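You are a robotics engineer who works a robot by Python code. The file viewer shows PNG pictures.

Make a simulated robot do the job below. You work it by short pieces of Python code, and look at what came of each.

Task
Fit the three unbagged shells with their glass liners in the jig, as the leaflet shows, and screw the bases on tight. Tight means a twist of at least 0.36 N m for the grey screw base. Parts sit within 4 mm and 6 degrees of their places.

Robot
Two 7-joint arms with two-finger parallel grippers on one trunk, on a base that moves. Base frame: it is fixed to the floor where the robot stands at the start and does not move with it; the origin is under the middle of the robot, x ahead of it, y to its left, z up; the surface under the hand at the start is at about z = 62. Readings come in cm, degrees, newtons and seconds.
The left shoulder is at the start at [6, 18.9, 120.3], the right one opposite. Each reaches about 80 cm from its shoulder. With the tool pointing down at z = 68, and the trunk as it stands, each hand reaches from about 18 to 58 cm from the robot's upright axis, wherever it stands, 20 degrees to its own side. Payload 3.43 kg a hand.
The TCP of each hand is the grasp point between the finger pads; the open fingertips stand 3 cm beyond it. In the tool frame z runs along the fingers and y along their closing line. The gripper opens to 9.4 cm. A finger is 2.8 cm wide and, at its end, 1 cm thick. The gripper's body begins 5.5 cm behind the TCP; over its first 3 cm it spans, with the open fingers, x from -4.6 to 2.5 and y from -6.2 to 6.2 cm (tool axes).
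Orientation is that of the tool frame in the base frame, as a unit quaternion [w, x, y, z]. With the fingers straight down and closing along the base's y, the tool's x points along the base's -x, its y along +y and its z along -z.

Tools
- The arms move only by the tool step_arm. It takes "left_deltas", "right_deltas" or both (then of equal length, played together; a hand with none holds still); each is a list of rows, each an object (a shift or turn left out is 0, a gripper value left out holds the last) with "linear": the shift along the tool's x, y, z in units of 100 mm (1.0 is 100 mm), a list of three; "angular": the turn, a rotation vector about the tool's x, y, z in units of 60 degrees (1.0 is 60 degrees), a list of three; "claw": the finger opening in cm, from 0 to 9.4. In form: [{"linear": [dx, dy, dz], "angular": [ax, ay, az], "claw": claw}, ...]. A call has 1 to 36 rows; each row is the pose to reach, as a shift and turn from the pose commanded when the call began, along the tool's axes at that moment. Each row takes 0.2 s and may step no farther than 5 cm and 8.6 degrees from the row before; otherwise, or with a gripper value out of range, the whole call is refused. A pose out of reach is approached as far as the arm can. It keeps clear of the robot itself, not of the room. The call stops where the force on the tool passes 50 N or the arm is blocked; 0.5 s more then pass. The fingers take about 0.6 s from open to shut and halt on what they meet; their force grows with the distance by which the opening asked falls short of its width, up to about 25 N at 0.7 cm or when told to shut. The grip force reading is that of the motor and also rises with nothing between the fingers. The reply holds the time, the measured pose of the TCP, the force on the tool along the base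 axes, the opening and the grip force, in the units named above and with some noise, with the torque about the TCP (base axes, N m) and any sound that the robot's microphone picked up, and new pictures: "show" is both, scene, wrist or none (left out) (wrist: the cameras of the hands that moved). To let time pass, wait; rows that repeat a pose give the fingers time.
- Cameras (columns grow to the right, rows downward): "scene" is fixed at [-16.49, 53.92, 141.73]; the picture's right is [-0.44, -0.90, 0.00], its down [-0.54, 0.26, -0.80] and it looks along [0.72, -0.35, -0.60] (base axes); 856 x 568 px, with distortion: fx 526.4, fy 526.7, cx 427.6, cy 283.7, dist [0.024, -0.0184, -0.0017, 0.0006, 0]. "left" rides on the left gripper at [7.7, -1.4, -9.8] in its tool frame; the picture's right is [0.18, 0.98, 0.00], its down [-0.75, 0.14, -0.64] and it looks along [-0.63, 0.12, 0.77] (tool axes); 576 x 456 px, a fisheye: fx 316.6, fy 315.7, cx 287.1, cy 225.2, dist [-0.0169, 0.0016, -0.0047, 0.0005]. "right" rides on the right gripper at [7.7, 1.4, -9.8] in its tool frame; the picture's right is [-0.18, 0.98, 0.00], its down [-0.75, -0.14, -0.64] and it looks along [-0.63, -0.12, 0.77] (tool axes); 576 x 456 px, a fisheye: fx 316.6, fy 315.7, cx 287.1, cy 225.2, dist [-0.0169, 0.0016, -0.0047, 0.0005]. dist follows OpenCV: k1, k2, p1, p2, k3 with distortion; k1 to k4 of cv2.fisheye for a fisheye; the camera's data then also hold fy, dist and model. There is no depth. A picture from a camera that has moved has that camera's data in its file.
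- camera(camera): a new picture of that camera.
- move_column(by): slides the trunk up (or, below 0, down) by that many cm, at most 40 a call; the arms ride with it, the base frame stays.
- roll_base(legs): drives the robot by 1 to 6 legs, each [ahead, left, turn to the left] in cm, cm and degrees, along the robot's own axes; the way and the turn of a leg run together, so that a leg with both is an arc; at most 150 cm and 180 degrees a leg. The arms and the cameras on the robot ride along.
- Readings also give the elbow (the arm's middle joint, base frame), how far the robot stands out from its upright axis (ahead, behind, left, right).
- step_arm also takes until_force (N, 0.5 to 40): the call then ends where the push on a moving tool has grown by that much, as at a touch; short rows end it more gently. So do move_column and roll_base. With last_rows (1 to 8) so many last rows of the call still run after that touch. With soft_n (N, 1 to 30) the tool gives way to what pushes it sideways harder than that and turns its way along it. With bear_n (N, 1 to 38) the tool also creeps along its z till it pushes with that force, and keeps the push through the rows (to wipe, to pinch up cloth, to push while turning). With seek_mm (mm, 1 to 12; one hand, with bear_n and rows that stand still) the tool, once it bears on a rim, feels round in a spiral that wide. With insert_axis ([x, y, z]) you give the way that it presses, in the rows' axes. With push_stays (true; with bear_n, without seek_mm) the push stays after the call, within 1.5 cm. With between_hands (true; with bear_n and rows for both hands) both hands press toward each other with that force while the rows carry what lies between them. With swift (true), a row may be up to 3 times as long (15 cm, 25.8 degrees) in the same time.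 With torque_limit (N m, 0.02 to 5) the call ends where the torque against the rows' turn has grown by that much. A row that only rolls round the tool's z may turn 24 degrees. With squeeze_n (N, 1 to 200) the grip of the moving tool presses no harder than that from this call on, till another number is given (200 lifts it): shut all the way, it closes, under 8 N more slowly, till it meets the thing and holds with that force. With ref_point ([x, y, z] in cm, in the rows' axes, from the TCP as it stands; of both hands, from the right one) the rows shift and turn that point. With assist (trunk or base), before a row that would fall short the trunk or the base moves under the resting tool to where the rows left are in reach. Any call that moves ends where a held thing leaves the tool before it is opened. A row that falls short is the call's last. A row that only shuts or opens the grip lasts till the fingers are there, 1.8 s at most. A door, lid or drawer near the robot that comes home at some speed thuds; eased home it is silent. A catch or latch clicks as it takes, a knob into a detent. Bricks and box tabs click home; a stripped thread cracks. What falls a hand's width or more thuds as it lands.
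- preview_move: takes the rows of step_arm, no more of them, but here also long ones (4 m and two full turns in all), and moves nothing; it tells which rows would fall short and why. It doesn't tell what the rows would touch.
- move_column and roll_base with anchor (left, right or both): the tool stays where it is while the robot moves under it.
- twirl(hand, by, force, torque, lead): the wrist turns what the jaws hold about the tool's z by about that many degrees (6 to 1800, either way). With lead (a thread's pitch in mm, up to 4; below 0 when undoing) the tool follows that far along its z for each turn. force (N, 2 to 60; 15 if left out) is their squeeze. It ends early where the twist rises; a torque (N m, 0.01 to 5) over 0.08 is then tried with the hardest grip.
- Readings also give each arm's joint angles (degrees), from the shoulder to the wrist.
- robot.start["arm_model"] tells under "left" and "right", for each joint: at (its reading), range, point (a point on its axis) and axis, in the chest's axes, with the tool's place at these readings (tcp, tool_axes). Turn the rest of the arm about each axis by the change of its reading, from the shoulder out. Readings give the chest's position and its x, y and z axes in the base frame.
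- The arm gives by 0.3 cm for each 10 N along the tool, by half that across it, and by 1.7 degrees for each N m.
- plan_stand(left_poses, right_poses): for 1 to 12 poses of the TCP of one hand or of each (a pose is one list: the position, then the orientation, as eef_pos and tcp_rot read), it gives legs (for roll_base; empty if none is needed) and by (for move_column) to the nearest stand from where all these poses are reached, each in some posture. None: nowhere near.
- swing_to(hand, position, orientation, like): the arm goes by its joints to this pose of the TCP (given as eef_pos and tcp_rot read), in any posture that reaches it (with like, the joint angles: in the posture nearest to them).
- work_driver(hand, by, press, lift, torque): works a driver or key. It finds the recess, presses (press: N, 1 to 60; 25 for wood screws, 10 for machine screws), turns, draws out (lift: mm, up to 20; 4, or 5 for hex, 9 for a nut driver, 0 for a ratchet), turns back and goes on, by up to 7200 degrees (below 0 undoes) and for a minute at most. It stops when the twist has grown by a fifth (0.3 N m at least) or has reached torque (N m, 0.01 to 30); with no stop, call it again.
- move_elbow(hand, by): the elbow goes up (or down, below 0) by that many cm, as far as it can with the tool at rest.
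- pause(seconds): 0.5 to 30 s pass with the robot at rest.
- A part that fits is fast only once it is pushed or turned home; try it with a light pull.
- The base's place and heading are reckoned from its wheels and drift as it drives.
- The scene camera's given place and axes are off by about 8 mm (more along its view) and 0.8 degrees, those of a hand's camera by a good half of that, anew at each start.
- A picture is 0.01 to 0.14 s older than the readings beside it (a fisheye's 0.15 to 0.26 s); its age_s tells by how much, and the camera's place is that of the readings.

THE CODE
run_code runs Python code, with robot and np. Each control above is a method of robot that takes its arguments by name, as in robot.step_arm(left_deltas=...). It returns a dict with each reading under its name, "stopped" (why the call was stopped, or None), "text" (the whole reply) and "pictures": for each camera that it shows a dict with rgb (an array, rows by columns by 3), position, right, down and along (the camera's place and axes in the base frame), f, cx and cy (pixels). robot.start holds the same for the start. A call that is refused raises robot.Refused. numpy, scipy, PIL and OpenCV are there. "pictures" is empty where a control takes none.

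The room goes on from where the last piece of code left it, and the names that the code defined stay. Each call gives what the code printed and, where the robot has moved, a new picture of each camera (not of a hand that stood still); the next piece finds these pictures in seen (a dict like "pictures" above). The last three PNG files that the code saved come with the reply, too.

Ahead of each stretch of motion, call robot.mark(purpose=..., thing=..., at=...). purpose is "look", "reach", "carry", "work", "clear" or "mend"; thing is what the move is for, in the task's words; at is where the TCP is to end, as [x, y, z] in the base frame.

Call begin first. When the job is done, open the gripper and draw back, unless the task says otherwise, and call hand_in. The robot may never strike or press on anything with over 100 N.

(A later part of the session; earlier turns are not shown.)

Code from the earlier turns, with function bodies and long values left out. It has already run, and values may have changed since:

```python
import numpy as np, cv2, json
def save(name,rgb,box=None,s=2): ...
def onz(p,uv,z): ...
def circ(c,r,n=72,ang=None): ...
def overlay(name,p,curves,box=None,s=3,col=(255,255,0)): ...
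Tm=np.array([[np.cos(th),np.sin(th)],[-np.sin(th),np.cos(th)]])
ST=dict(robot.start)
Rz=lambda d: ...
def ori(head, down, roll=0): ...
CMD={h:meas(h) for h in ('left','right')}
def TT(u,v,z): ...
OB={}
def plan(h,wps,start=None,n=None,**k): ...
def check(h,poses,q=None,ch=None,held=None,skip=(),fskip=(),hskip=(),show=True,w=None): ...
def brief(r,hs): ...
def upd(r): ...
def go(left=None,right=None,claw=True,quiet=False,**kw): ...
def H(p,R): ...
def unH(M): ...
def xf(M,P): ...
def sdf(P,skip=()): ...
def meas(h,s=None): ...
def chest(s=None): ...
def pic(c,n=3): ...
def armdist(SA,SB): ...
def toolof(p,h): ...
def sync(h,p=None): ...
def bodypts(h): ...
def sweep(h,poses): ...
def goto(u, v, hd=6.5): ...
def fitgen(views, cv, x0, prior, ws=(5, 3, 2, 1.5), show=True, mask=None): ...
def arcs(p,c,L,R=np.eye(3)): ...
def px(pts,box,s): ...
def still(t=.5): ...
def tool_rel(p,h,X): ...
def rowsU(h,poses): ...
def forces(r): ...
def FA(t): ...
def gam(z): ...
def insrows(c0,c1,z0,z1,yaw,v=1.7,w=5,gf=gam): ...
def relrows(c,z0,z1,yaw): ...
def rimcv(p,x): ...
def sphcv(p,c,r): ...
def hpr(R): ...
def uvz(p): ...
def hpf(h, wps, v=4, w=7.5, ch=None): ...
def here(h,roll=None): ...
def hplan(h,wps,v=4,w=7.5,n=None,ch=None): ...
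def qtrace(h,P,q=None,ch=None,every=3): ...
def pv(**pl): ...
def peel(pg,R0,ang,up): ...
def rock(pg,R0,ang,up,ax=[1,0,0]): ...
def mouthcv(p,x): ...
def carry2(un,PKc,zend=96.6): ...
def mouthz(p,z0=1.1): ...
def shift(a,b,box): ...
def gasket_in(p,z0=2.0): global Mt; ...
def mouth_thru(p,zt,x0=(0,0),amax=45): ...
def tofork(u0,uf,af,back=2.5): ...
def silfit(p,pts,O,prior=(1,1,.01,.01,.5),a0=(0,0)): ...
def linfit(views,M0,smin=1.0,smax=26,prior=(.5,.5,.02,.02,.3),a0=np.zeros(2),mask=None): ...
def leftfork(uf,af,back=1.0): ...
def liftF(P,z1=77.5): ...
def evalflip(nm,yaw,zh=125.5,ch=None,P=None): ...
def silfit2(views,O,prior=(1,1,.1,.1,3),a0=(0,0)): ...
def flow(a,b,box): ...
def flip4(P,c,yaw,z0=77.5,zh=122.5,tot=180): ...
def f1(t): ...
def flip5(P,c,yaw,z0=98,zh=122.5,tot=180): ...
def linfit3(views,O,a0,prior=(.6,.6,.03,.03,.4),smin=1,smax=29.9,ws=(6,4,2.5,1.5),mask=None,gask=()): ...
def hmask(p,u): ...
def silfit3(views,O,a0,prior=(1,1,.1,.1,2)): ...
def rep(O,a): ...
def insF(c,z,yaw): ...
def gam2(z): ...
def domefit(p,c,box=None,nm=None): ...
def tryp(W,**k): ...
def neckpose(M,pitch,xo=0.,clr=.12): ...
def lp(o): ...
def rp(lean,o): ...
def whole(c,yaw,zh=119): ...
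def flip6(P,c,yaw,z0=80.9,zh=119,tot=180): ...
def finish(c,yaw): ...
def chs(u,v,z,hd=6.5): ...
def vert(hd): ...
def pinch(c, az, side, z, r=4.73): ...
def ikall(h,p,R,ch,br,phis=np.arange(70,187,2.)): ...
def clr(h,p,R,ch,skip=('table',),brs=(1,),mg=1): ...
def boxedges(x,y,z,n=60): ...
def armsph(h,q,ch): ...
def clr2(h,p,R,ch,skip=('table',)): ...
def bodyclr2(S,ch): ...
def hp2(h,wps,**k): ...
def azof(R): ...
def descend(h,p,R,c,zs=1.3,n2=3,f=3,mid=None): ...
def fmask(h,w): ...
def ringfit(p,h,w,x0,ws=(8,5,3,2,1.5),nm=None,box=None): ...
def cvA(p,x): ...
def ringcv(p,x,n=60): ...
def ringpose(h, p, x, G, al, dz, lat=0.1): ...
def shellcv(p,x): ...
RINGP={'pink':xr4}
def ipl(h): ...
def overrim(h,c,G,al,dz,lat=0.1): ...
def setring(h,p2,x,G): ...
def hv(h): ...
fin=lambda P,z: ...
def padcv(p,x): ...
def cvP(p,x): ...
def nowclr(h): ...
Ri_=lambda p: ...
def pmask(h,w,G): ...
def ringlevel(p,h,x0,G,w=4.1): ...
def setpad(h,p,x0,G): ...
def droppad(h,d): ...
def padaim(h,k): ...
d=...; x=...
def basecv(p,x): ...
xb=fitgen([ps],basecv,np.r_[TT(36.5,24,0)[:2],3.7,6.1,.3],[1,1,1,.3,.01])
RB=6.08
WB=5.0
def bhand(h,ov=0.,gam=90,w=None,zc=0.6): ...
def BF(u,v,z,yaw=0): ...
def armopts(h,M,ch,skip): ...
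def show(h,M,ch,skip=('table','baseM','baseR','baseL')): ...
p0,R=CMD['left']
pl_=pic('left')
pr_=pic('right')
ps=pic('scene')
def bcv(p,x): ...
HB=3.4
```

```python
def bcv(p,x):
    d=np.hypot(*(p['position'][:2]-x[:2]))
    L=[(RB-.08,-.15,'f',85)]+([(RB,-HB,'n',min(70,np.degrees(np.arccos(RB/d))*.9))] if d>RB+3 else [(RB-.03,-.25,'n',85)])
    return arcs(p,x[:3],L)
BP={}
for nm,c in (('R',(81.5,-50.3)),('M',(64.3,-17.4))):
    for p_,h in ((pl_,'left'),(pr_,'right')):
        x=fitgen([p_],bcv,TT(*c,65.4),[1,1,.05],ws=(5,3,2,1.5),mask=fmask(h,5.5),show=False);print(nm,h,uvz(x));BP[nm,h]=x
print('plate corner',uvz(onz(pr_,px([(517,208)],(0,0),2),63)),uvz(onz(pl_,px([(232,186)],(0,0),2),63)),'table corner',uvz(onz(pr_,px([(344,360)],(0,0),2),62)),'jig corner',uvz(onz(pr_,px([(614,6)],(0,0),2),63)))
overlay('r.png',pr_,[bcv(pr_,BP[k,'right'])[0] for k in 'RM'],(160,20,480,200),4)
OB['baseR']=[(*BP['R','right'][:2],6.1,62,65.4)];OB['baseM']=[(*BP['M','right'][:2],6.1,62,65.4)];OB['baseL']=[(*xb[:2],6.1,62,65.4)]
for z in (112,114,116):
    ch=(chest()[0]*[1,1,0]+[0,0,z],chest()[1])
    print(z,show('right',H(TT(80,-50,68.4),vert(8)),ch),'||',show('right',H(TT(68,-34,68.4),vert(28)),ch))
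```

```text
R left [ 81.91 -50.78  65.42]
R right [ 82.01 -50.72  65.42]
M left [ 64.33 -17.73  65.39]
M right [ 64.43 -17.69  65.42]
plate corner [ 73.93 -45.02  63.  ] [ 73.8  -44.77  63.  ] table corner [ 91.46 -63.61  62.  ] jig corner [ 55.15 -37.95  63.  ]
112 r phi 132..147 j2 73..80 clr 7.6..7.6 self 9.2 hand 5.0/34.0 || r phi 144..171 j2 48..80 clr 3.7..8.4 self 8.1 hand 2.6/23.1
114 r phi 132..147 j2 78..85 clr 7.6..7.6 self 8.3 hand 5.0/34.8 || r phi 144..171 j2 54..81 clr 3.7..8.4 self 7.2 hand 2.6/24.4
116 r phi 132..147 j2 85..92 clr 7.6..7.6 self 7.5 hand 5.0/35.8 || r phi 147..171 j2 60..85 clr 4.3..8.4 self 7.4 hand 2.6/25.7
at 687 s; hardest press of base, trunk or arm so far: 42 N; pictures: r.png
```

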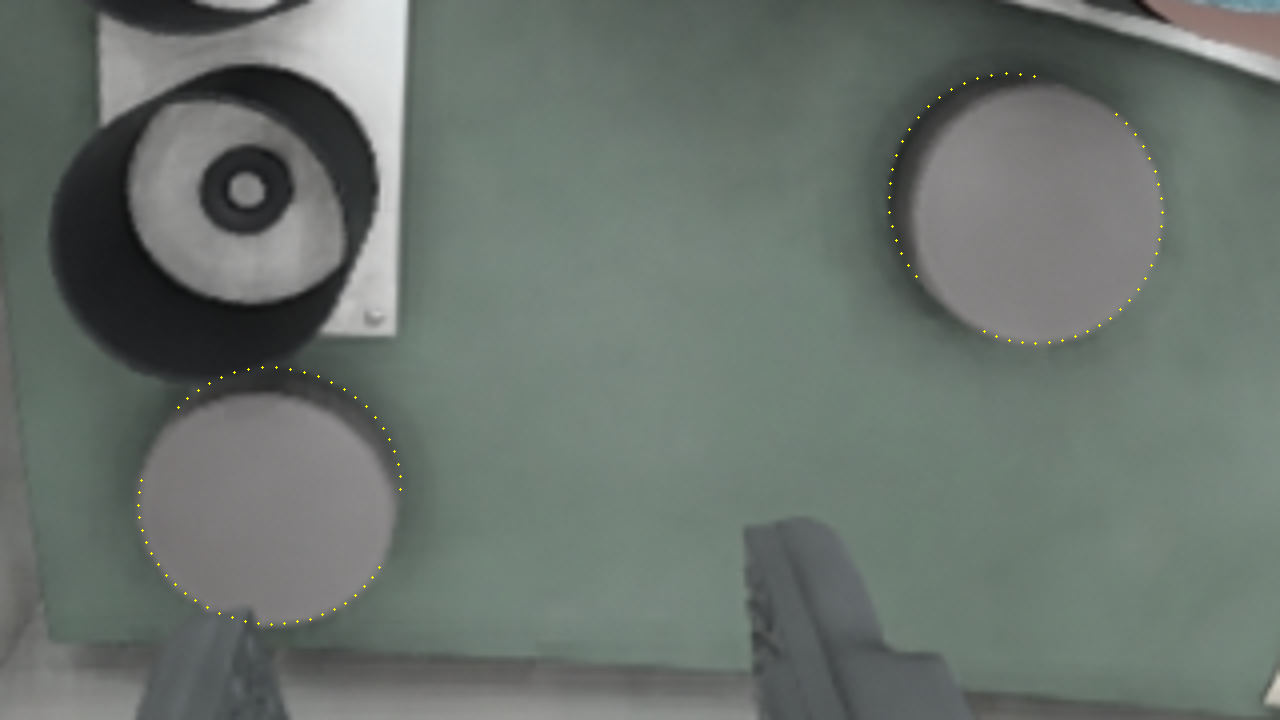

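```python
c0=BP['R','right'];g=c0+TT(-.8,.2,0);g[2]=68.4;Rg=vert(6.5)
PR=plan('right',[(TT(73,-46,98),vert(12),6),(g+TT(-1,.5,12),Rg,6.5),(g+[0,0,2.5],Rg,6.5)],v=4.2)
check('right',PR+[(g,Rg,6.5)],skip=('table',),fskip=('baseR',));t=robot.preview_move(right_deltas=rowsU('right',PR+[(g,Rg,6.5)]))['text'];print(t)
if 'every row' in t:
    r=go(right=PR,squeeze_n=200);still();pr_=pic('right');print(ST['chest position'])
    x=fitgen([pr_],lambda p,x:arcs(p,x[:3],[(RB-.08,-.15,'f',85),(RB-.03,-.25,'n',85)]),c0,[1,1,.5],ws=(8,5,3,2,1.5),mask=fmask('right',6.5));print(uvz(x),tool_rel(pr_,'right',x).round(2));overlay('r.png',pr_,[circ(x,RB),circ(x-[0,0,HB],RB)],s=2)
```

```text
right n 14 ikerr 0.01 qend [ 2. 98. 15. 23.  0. 43. -2.] qmin [-13.  -1.  15.  23.   0.  38.  -2.] qmax [ 2. 98. 41. 94.  0. 46. -0.] 
    [(('body', 'rack3'), (6.0, 13)), (('body', 'wallB'), (6.2, 13)), (('arm', 'wallB'), (6.4, 13)), (('fing', 'rack3'), (6.5, 10)), (('body', 'wallR'), (7.2, 13))]
every row is in reach
t 690.7 stopped: None
  right [86.12, -42.3, 71.21] F [0.0, 0.0, 1.0] T [0.01, -0.01, 0.02] w 6.56 g 0.1 q [2.2, 89.0, 20.2, 30.6, 0.2, 40.2, -2.4]
  | right joints allow a turn about the tool's z of: [170.0, -170.0]
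  | hardest press of base, trunk or arm so far: 42 N
  | stops so far: 2, the hardest at 61 N
[28.77, -27.16, 118.43]
fit [ 87.3  -40.98  65.78] cost 0.12 42
[ 82.1  -50.6   65.78] [-0.82  0.03  5.57]
at 691 s; hardest press of base, trunk or arm so far: 42 N; pictures: scene, right, r.png
```

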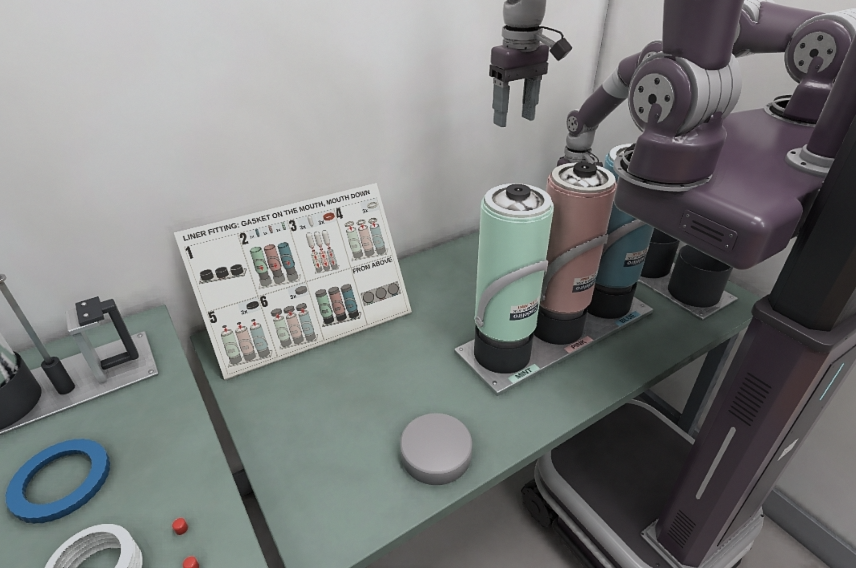

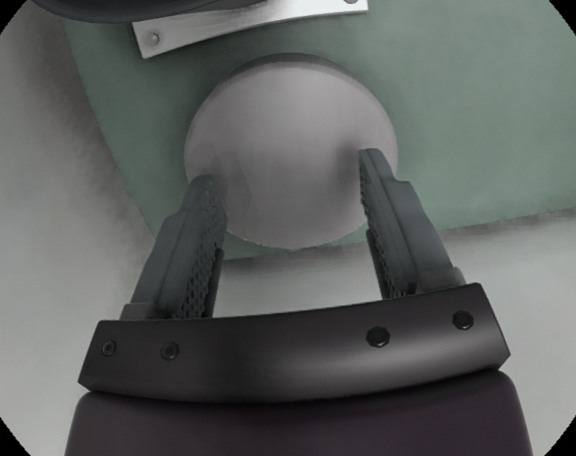

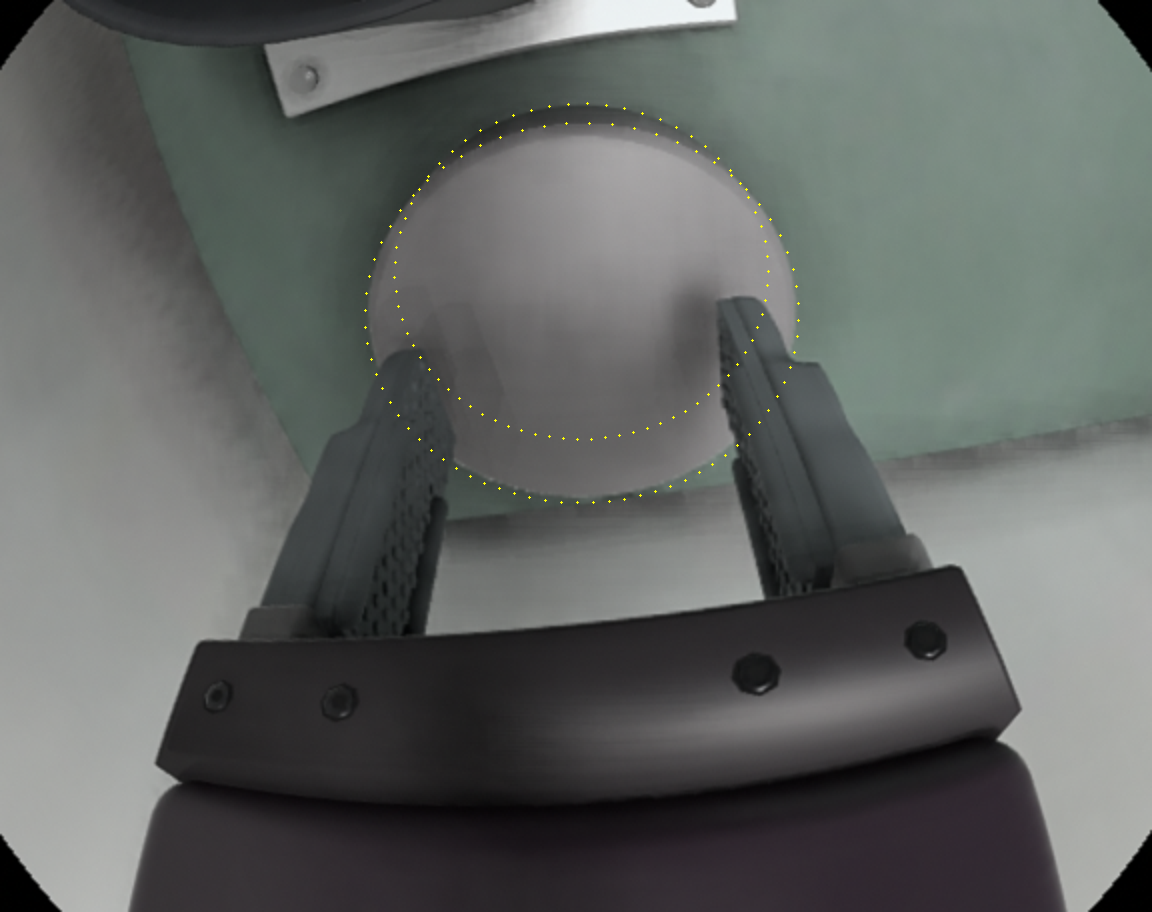

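```python
robot.mark(purpose='work',thing='slide the corner base out to where two hands can take it',at=[float(v) for v in TT(68,-34,68.5)])
p0,R=CMD['right'];r=go(right=[(p0+[0,0,-z],R,6.5) for z in (1.0,1.7,2.1,2.4,2.7,3.0,3.2)],claw=False,until_force=3)
if r['stopped']:
    sync('right');p0,R=CMD['right']
    r=go(right=[(p0+TT(0,v,0),R,6.5) for v in (0,0,.5,1.5,2.8,4,4.5)],claw=False,bear_n=8,push_stays=True)
    r=still();print(r['right_mean force'],r['right_torque']);pr_=pic('right');M=toolof(pr_,'right')
    overlay('r.png',pr_,[circ(xf(M,[[-.82,0,3]])[0],RB),circ(x,RB)],s=2)
```

```text
t 693.3 stopped: stopped in row 6 (right hand): the force on the tool changed by as much as was asked; the commanded pose now lies on the row's line, as far along as the tool got
  right [86.21, -42.51, 68.51] F [-0.4, -1.0, 1.1] T [-0.05, -0.03, 0.01] w 6.56 g 0.6 q [2.2, 98.9, 13.8, 24.7, 0.0, 42.6, -2.3]
  | right joints allow a turn about the tool's z of: [170.0, -170.0]
  | hardest press of base, trunk or arm so far: 42 N
  | stops so far: 2, the hardest at 61 N
  | stopped in row 6 (right hand): the force on the tool changed by as much as was asked; the commanded pose now lies on the row's line, as far along as the tool got
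t 695.1 stopped: None
  right [85.87, -38.01, 68.42] F [0.3, -3.4, 9.6] T [0.04, 0.07, -0.01] w 6.49 g 0.0 q [-2.9, 100.4, 12.2, 24.0, 0.0, 43.3, 2.9]
  | right joints allow a turn about the tool's z of: [170.0, -170.0]
  | hardest press of base, trunk or arm so far: 42 N
  | stops so far: 2, the hardest at 61 N
[0.64, -2.35, 8.09] [-0.03, 0.07, 0.02]
at 696 s; hardest press of base, trunk or arm so far: 42 N; pictures: scene, right, r.png
```

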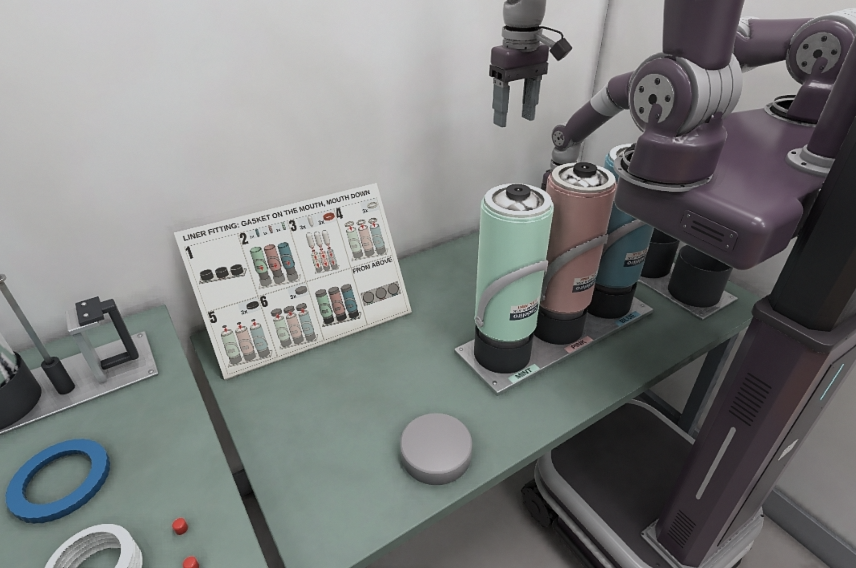

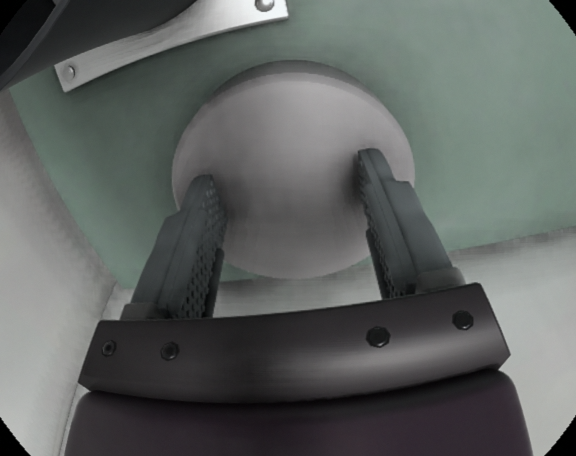

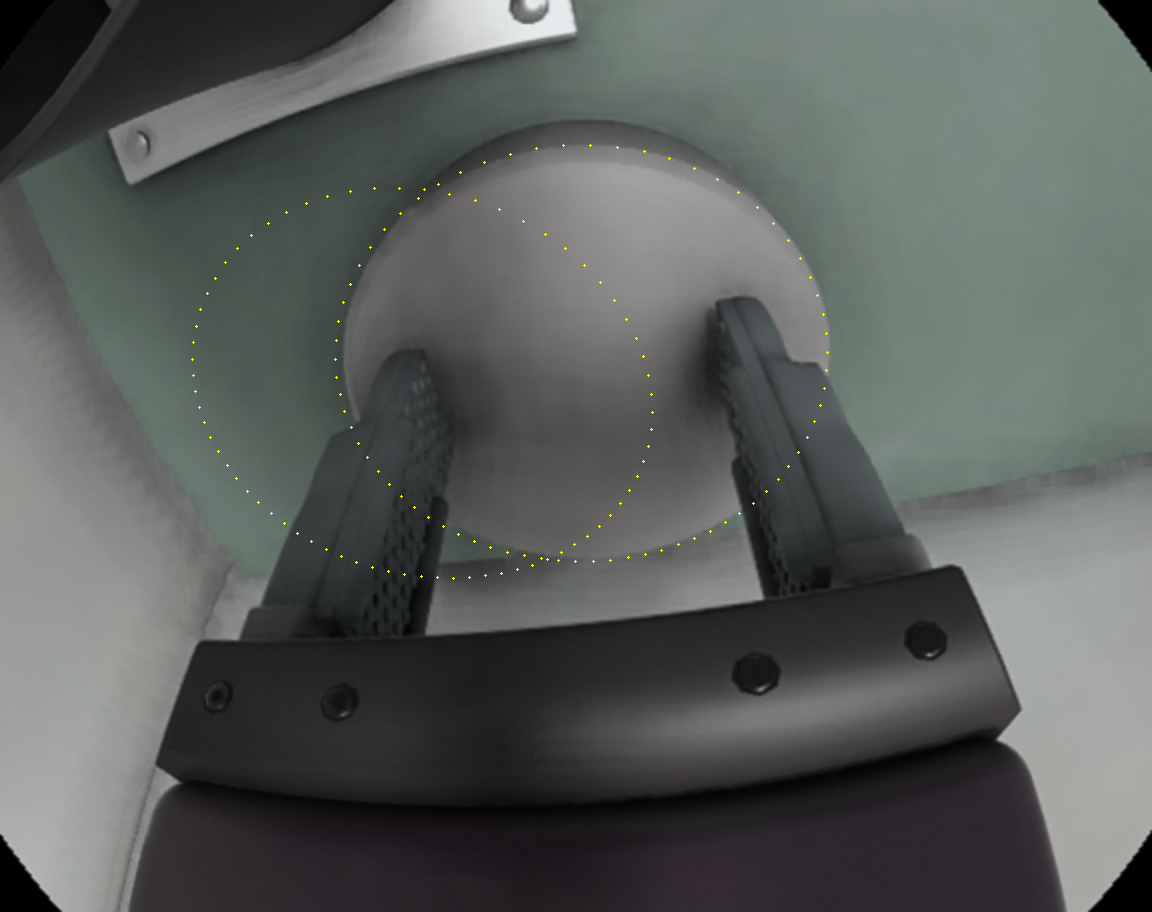

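```python
sync('right');p0,R=CMD['right'];cnow=xf(M,[[-.85,0.1,3]])[0];print(uvz(cnow))
W=[TT(81.7,-41.5,0),TT(78.5,-36.8,0),TT(74.5,-34.4,0),TT(71,-33.7,0)]
P=plan('right',[(p0+(w-cnow)*[1,1,0],R,6.5) for w in W],v=2.2);print(len(P));check('right',P,skip=('table','baseR'))
r=go(right=P,claw=False,bear_n=8);still();pr_=pic('right');M=toolof(pr_,'right');pl_=pic('left')
def topcv(p,x): return arcs(p,x[:3],[(RB-.08,-.15,'f',85),(RB-.03,-.25,'n',85)])
x=fitgen([pr_],topcv,xf(M,[[-.85,0.1,3]])[0],[1,1,.1],ws=(6,4,3,2,1.5),mask=fmask('right',6.5));print(uvz(x),tool_rel(pr_,'right',x).round(2));overlay('r.png',pr_,[circ(x,RB)],s=2);overlay('l.png',pl_,[circ(x,RB),circ(BP['M','left'],RB)],(100,0,400,200),4);nowclr('right');print(ST['chest position'])
```

```text
[ 82.24 -46.09  65.56]
11
right n 11 ikerr 0.01 qend [-21.  75.  39.  45.  -0.  21.  21.] qmin [-21.  75.  11.  23.  -0.  21.   4.] qmax [ -4. 101.  39.  45.  -0.  44.  21.] 
    [(('body', 'blueJ'), (4.2, 10)), (('body', 'wallB'), (6.0, 0)), (('body', 'rack3'), (6.1, 8)), (('arm', 'wallB'), (6.2, 0)), (('fing', 'baseM'), (6.3, 10))]
t 698.1 stopped: None
  right [73.57, -26.6, 68.46] F [2.5, -0.7, 9.1] T [-0.07, 0.05, 0.02] w 6.54 g 0.5 q [-21.2, 75.6, 37.3, 46.1, -0.2, 20.7, 21.3]
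  | right joints allow a turn about the tool's z of: [150.0, -190.0]
  | hardest press of base, trunk or arm so far: 42 N
  | stops so far: 2, the hardest at 61 N
fit [ 74.57 -25.28  65.77] cost 0.14 28
[ 71.23 -33.56  65.77] [-0.87  0.1   2.92]
right [('blueJ', 8.2), ('blueD', 8.6), ('wallR', 8.8)]
[28.68, -27.08, 118.39]
at 699 s; hardest press of base, trunk or arm so far: 42 N; pictures: scene, right, r.png, l.png
```

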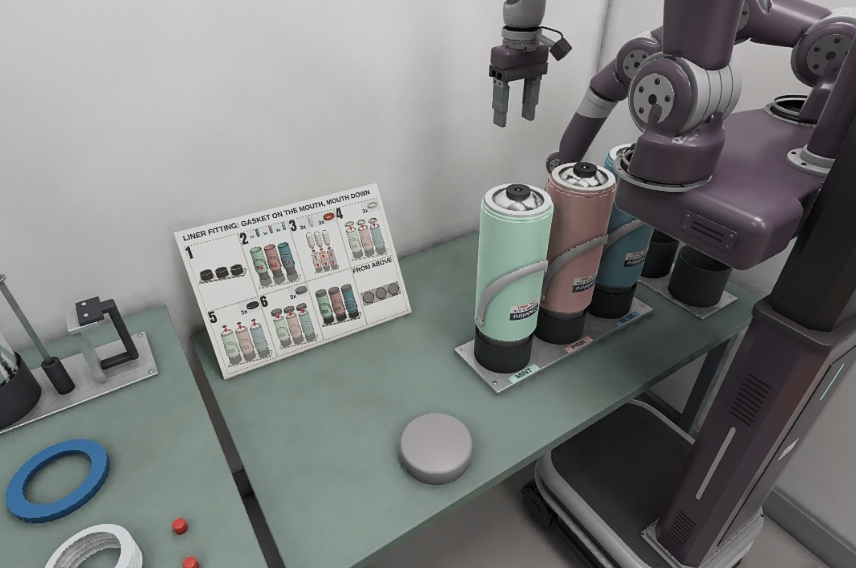

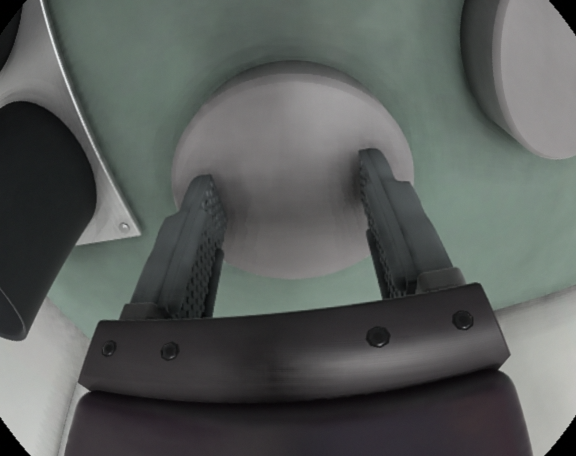

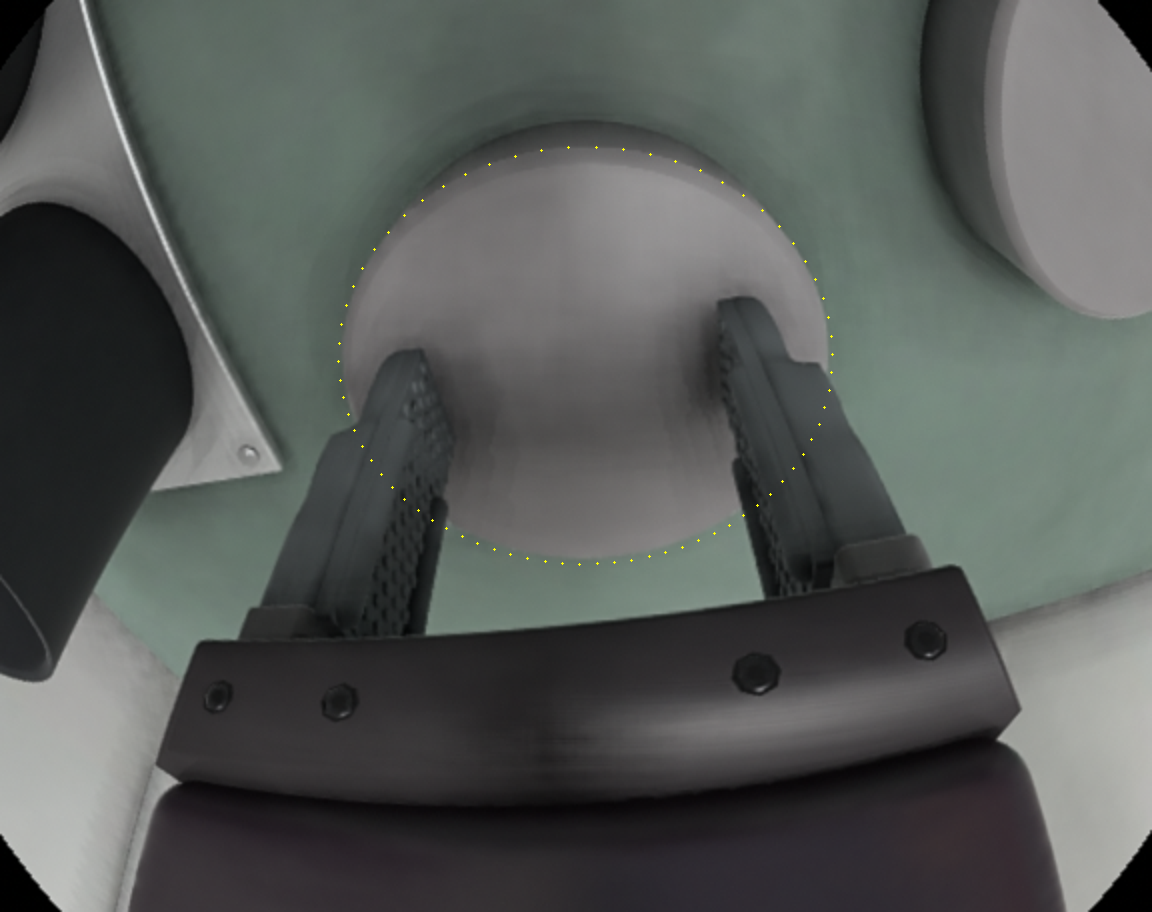

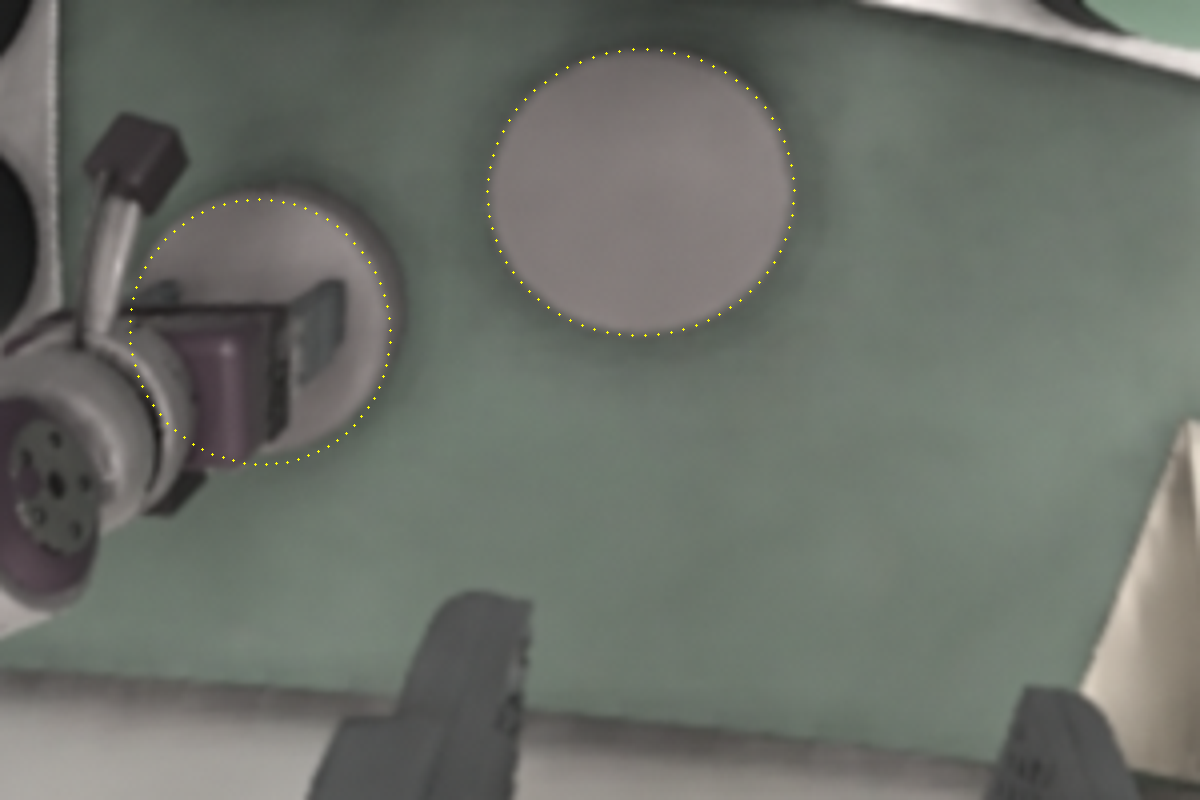

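```python
RB=6.08;HB=3.45;Cb_=x.copy();Cb_[2]=62.0;OB['baseR']=[(*Cb_[:2],6.1,62,65.5)];F=H(Cb_,Rz(6.5));sync('left');sync('right')
def cr(F,h,ov,dz=0,w=None): p,R=unH(F@bhand(h,ov,w=w));return (p+[0,0,dz],R,WB if w is None else w)
p0,R0_=CMD['right'];eR=cr(F,'right',-.8,4.2);eL=cr(F,'left',-.8,4.2)
PR=plan('right',[(p0+[0,0,2.5],R0_,6.3),(eR[0]+TT(0,2.5,2.2),vert(70),5.2),eR],v=3,w=7.5)
PL=plan('left',[(TT(69,-18,97),vert(-35),5.3),(eL[0]+TT(0,1.5,12),vert(-78),5),eL],v=4,w=7.5);n=max(len(PL),len(PR));print(len(PL),len(PR))
PR=plan('right',[(p0+[0,0,2.5],R0_,6.3),(eR[0]+TT(0,2.5,2.2),vert(70),5.2),eR],v=3,w=7.5,n=n-1);PR=PR+[PR[-1]];PL=plan('left',[(TT(69,-18,97),vert(-35),5.3),(eL[0]+TT(0,1.5,12),vert(-78),5),eL],v=4,w=7.5,n=n)
ex=lambda h:[cr(F,h,-.8),cr(F,h,.3)]
check('left',PL+ex('left')[:1],skip=('table',));check('right',PR+ex('right')[:1],skip=('table',));print(armdist(sweep('left',PL),sweep('right',PR)),armdist(sweep('left',ex('left')),sweep('right',ex('right'))))
up=lambda h:[cr(F,h,.3,10),cr(BF(68,-33,85),h,.3),cr(BF(62,-32,102),h,.3),cr(BF(55,-31,103),h,.3),cr(BF(48.7,-30.6,102),h,.3),cr(BF(48.7,-30.6,97.2),h,.3)]
print(robot.preview_move(left_deltas=rowsU('left',PL+ex('left')+up('left')),right_deltas=rowsU('right',PR+ex('right')+up('right')))['text'],len(PL))
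for h in ('left','right'): print(show(h,F@bhand(h),chest()))
```

```text
16 15
left n 17 ikerr 0.01 qend [-21.  87.  26.  45.  -0.  22. -69.] qmin [-21.   6.  26.  45.  -0.  21. -69.] qmax [ -4.  87.  35. 103.   0.  41.  -2.] 
    [(('fing', 'baseR'), (0.7, 16)), (('fing', 'baseM'), (1.1, 16)), (('body', 'baseR'), (5.6, 16)), (('body', 'baseM'), (5.7, 16)), (('arm', 'pinkD'), (7.0, 16))]
right n 17 ikerr 0.02 qend [-10.  81.  36.  43.   0.  20. -80.] qmin [-21.  66.  36.  43.  -0.  19. -80.] qmax [-10.  81.  41.  53.   0.  21.  21.] 
    [(('fing', 'baseR'), (0.7, 16)), (('body', 'rack3'), (1.7, 16)), (('fing', 'rack3'), (2.9, 16)), (('body', 'blueJ'), (4.1, 2)), (('arm', 'rack3'), (4.9, 16))]
6.484475630357975 4.284475630357976
every row is in reach 16
l phi 144..159 j2 83..90 clr 1.7..7.8 self 5.9 hand 9.4/35.9
r phi 147..165 j2 78..89 clr 5.3..5.3 self 6.9 hand 2.5/35.9
at 699 s; hardest press of base, trunk or arm so far: 42 N; pictures: scene
```

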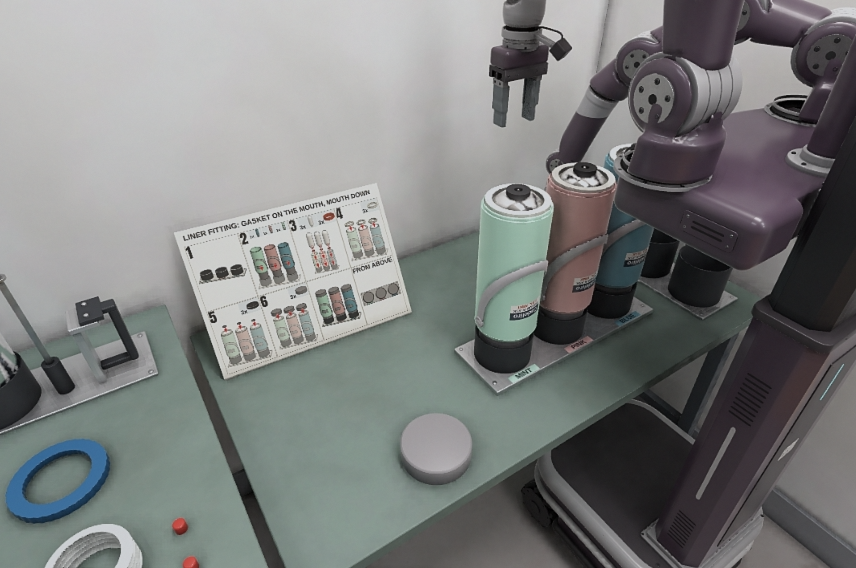

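```python
robot.mark(purpose='reach',thing='grey base (from the corner), with both hands',at=[float(v) for v in cr(F,'right',0)[0]])
r=go(left=PL,right=PR);still();nowclr('left');nowclr('right');print(ST['chest position'])
def fullcv(p,x):
    return arcs(p,x[:3],[(RB-.08,-.15,'f',85),(RB,-HB,'n',55)])
def bmeas(x0,zp=.3,w=None,nm=True):
    out={}
    for h in ('left','right'):
        p=pic(h);x=fitgen([p],fullcv,x0,[1,1,zp],ws=(8,5,3,2,1.5),mask=fmask(h,w or WB),show=False);t=tool_rel(p,h,x);out[h]=(x,t,p);print(h,uvz(x),'in tool',t.round(2),'cmd-meas',(Tm@(CMD[h][0]-toolof(p,h)[:3,3])[:2]).round(2),round(CMD[h][0][2]-toolof(p,h)[2,3],2))
        if nm: overlay(h[0]+'.png',p,[fullcv(p,x)[0]],s=2)
    return out
o=bmeas(Cb_+[0,0,HB])
```

```text
t 702.8 stopped: None
  left [73.73, -18.63, 69.74] F [-0.2, 0.2, -0.4] T [0.02, -0.02, -0.01] w 5.02 g 0.0 q [-20.4, 76.2, 30.0, 53.4, -0.1, 20.3, -69.5]
  right [75.05, -33.95, 69.52] F [-0.2, -0.2, 0.4] T [0.01, -0.03, 0.02] w 5.03 g 0.0 q [-10.7, 70.9, 40.1, 51.0, 0.3, 18.2, -79.3]
  | left joints allow a turn about the tool's z of: [100.0, -240.0]
  | right joints allow a turn about the tool's z of: [250.0, -90.0]
  | hardest press of base, trunk or arm so far: 42 N
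  | stops so far: 2, the hardest at 61 N
left [('blueJ', 9.8), ('blueD', 10.3), ('pinkJ', 10.9)]
right [('rack3', 8.2), ('wallR', 8.5), ('blueJ', 12.4)]
[28.73, -27.37, 118.39]
left [ 70.98 -33.47  65.46] in tool [-7.72 -0.34  4.14] cmd-meas [-0.09 -0.04] 0.15
right [ 71.58 -33.41  65.49] in tool [-7.83 -0.39  4.16] cmd-meas [ 0.07 -0.06] 0.14
at 703 s; hardest press of base, trunk or arm so far: 42 N; pictures: scene, right, left, l.png, r.png
```

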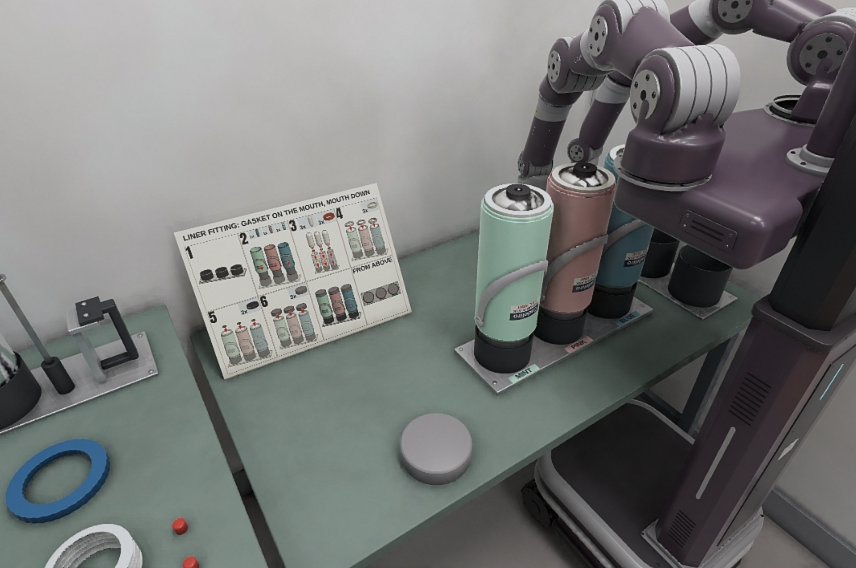

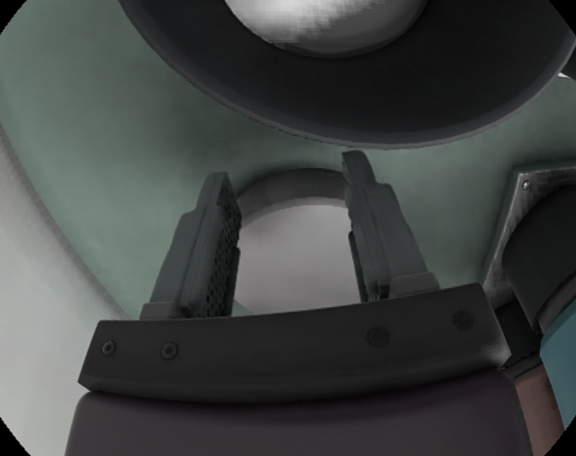

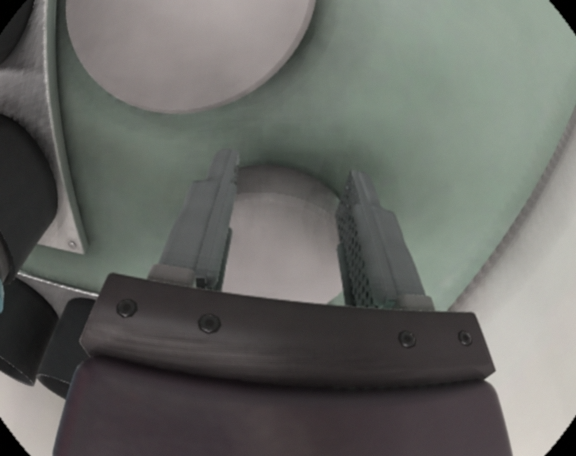

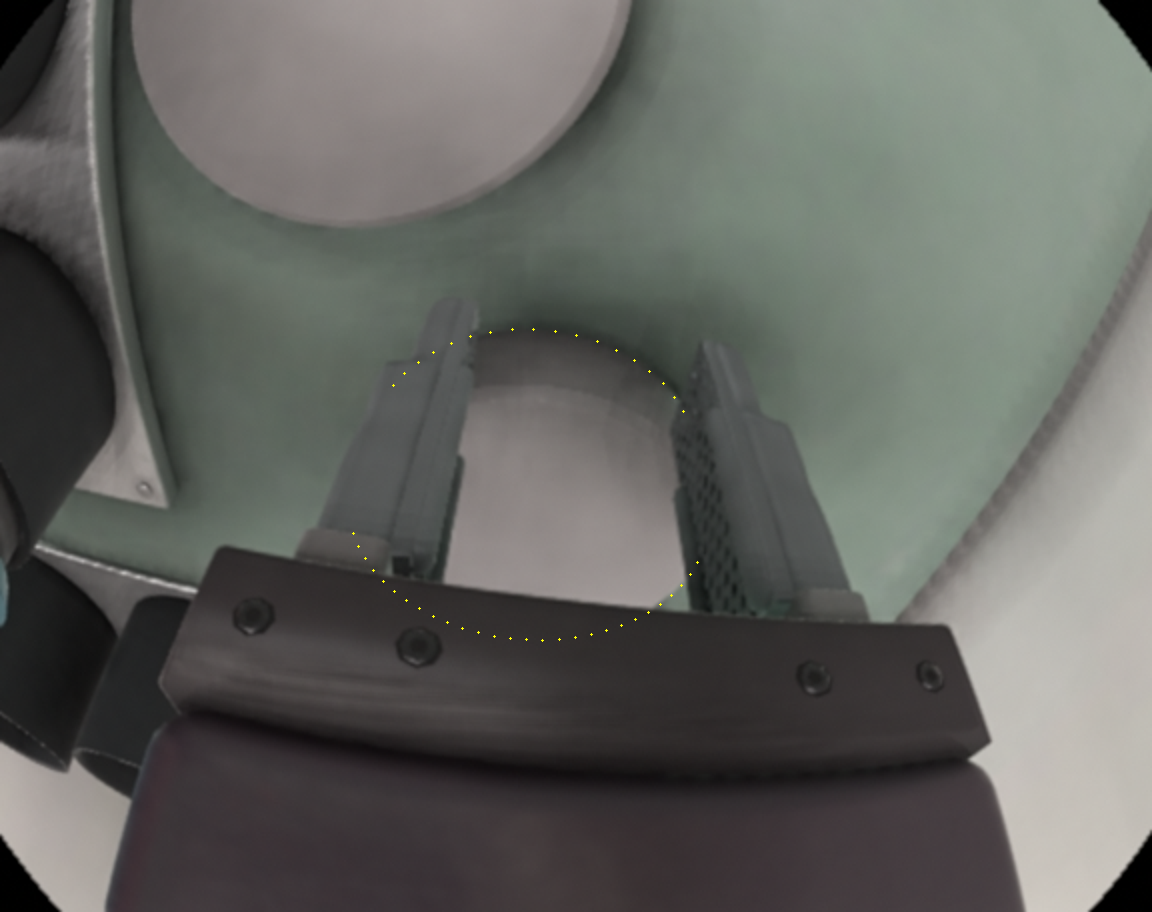

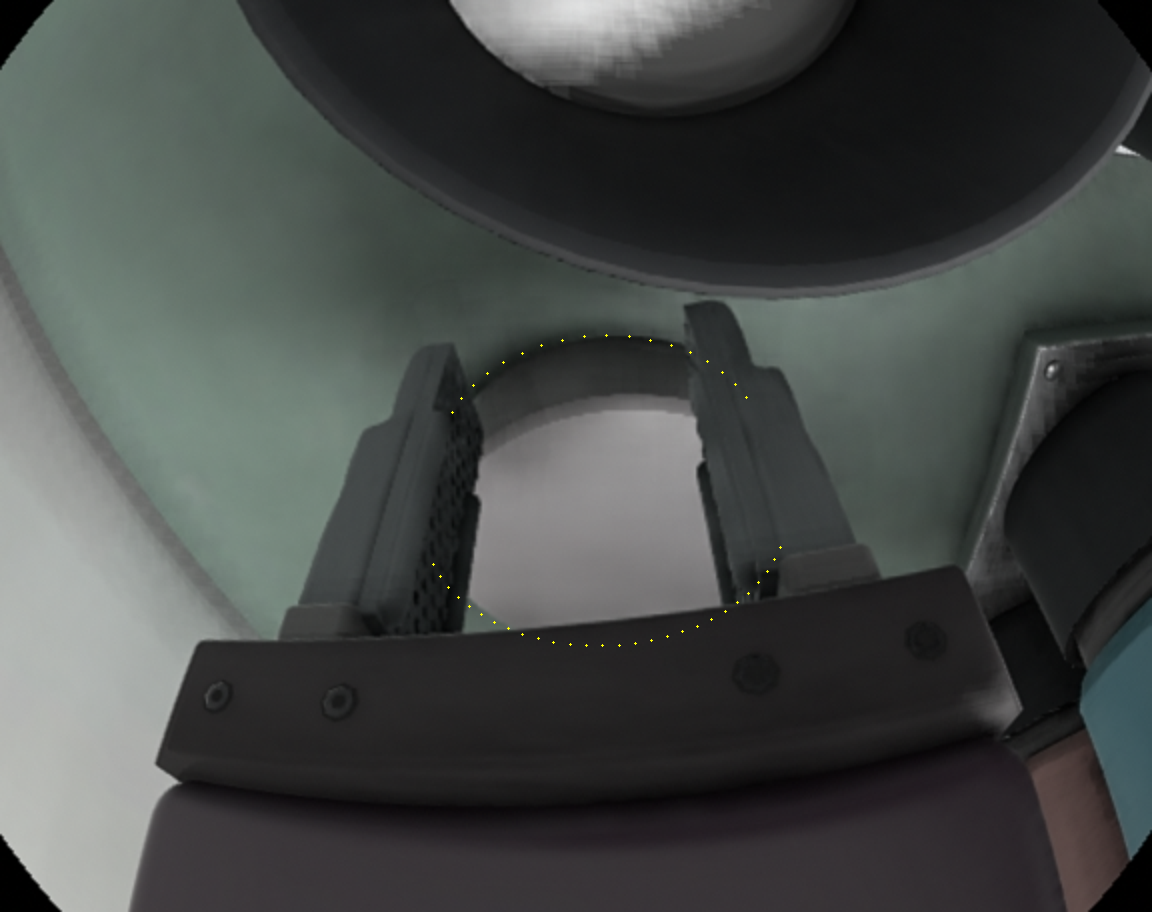

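```python
DB=np.sqrt(RB**2-(WB/2)**2)+1.4
def toward(h,t,gap,zt=0.15):
    p,R=CMD[h];return p+R@(t-np.array([-DB-gap,0,zt]))
pl={}
for h in ('left','right'):
    t=o[h][1];R=CMD[h][1];p0=CMD[h][0];pa=toward(h,t,.75);pb=toward(h,t,.15)
    pl[h]=[(p0+(pa-p0)*[min(1,2.5*s),min(1,2.5*s),s],R,WB) for s in (.15,.42,.72,.93)]+[((pa+pb)/2,R,WB),(pb,R,WB)]
r=go(**pl,claw=False,until_force=6)
if not r['stopped']:
    z=[{'linear':[0,0,0]}]*5
    robot.mark(purpose='reach',thing='squeeze the grey base between both hands',at=[float(v) for v in CMD['right'][0]])
    r=robot.step_arm(left_deltas=z,right_deltas=z,bear_n=12,between_hands=True);upd(r);brief(r,('left','right'));r=still();forces(r);o=bmeas(Cb_+[0,0,HB],nm=False)
```

```text
t 705.6 stopped: None
  left [73.49, -18.96, 65.76] F [-0.2, 0.1, -0.5] T [0.01, 0.01, 0.01] w 5.02 g 0.1 q [-21.1, 86.0, 26.5, 46.1, -0.2, 21.4, -68.7]
  right [75.24, -33.35, 65.43] F [-0.4, 0.3, 0.7] T [0.03, 0.0, 0.02] w 5.03 g 0.0 q [-11.6, 81.9, 35.2, 43.2, 0.2, 19.9, -78.4]
  | left joints allow a turn about the tool's z of: [100.0, -240.0]
  | right joints allow a turn about the tool's z of: [250.0, -90.0]
  | hardest press of base, trunk or arm so far: 42 N
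  | stops so far: 2, the hardest at 61 N
t 706.8 stopped: None
  left [73.52, -19.43, 65.75] F [0.1, 10.7, 2.4] T [0.13, 0.04, -0.15] w 5.02 g 0.2 q [-21.6, 86.3, 26.1, 45.7, -0.9, 22.0, -67.7]
  right [75.12, -33.12, 65.36] F [0.7, -11.1, 0.9] T [-0.03, -0.01, 0.32] w 5.06 g 0.8 q [-12.0, 82.0, 35.0, 43.1, 0.1, 20.3, -78.3]
  | left joints allow a turn about the tool's z of: [100.0, -240.0]
  | right joints allow a turn about the tool's z of: [250.0, -90.0]
  | hardest press of base, trunk or arm so far: 42 N
  | stops so far: 2, the hardest at 61 N
left F uvz [ 1.3 11.   1.1] T [ 0.11 -0.01 -0.12] w 5.02 g 0.0 dev [ 0.   -0.11 -0.06]
right F uvz [ -1.8 -12.1   1.3] T [-0.07  0.04  0.29] w 5.06 g 0.4 dev [-0.46  0.22 -0.43]
left [ 70.85 -33.42  65.44] in tool [-6.94 -0.03  0.31] cmd-meas [-0.02  0.04] 0.0
right [ 71.61 -33.37  65.47] in tool [-6.94 -0.37  0.19] cmd-meas [ 0.35 -0.25] 0.12
at 707 s; hardest press of base, trunk or arm so far: 42 N; pictures: scene, right, left
```

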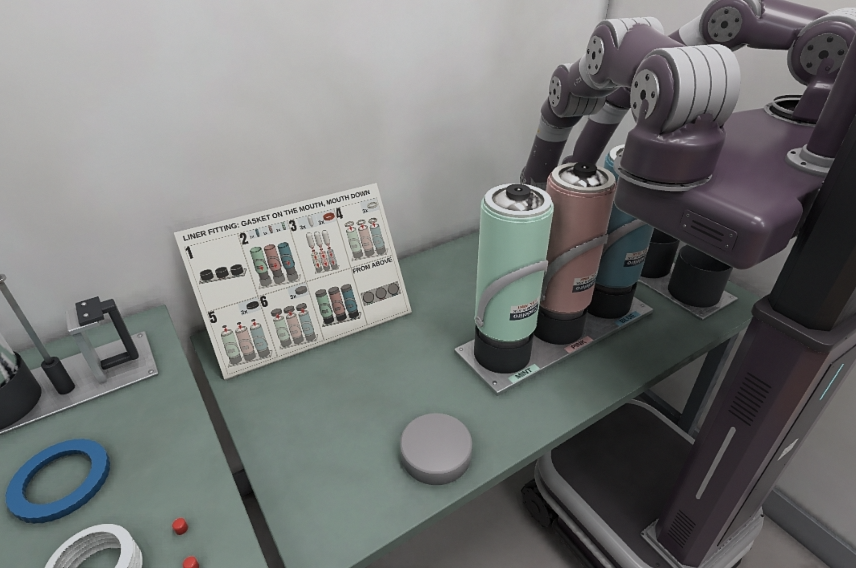

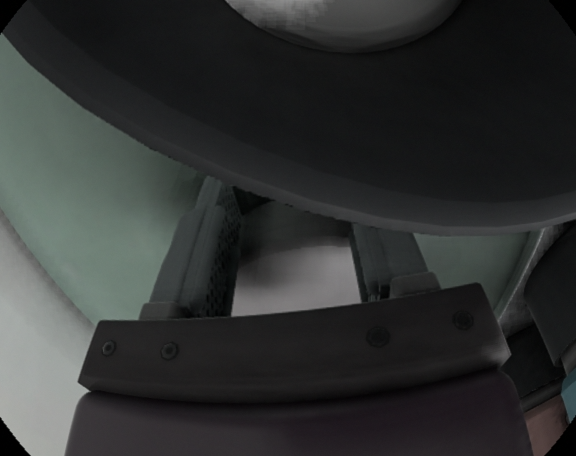

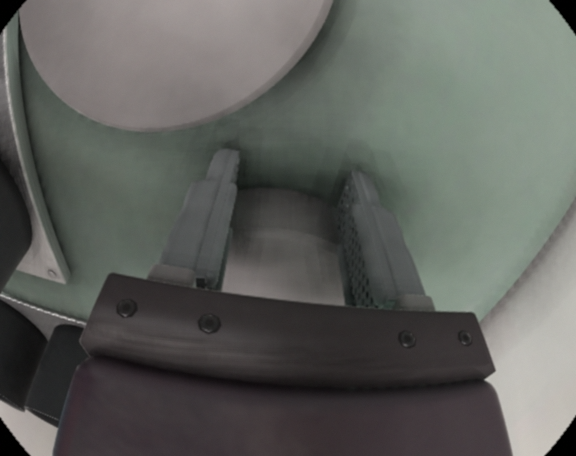

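```python
def both(ds,f=14,**kw):
    # world shifts, the same for both hands, with the squeeze kept
    rr={h+'_deltas':[{'linear':[float(a) for a in CMD[h][1].T@d/10]} for d in ds] for h in ('left','right')}
    if f: kw.update(bear_n=f,between_hands=True)
    r=robot.step_arm(**rr,**kw);upd(r);brief(r,('left','right'))
    for h in CMD: CMD[h]=(meas(h)[0],CMD[h][1])
    return r
robot.mark(purpose='carry',thing='grey base onto the blue shell',at=[float(v) for v in cr(BF(48.7,-30.6,97.5),'right',0)[0]])
r=both([np.array([0,0,z]) for z in (.5,1.6,3.2,5,6.4,7)]);r=still();forces(r)
xg=(xf(H(*meas('left')),[[-DB,0,.25]])[0]+xf(H(*meas('right')),[[-DB,0,.25]])[0])/2;o=bmeas(xg);print(ST['chest position'])
```

```text
t 709.0 stopped: None
  left [73.53, -19.34, 72.61] F [-0.1, 12.5, 0.3] T [0.18, -0.06, -0.15] w 5.03 g 0.4 q [-21.6, 69.7, 31.7, 58.2, -1.0, 20.6, -67.6]
  right [75.12, -33.05, 72.46] F [-0.6, -12.5, -0.3] T [-0.09, 0.04, 0.36] w 5.07 g 0.5 q [-12.1, 64.8, 41.1, 55.3, -0.2, 19.2, -78.1]
  | left joints allow a turn about the tool's z of: [100.0, -240.0]
  | right joints allow a turn about the tool's z of: [250.0, -90.0]
  | hardest press of base, trunk or arm so far: 42 N
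  | stops so far: 2, the hardest at 61 N
left F uvz [ 1.1 13.1 -0.4] T [ 0.18 -0.   -0.18] w 5.03 g 0.2 dev [ 0.02 -0.05  0.  ]
right F uvz [ -1.3 -13.6  -0.1] T [-0.09 -0.01  0.34] w 5.07 g 0.3 dev [-0.02 -0.04 -0.01]
left [ 70.95 -33.47  72.25] in tool [-6.93  0.03  0.3 ] cmd-meas [-0.01  0.06] -0.02
right [ 70.9  -33.2   72.26] in tool [-7.16  0.35  0.24] cmd-meas [-0.1   0.08] -0.06
[28.73, -27.36, 118.39]
at 710 s; hardest press of base, trunk or arm so far: 42 N; pictures: scene, right, left, l.png, r.png
```

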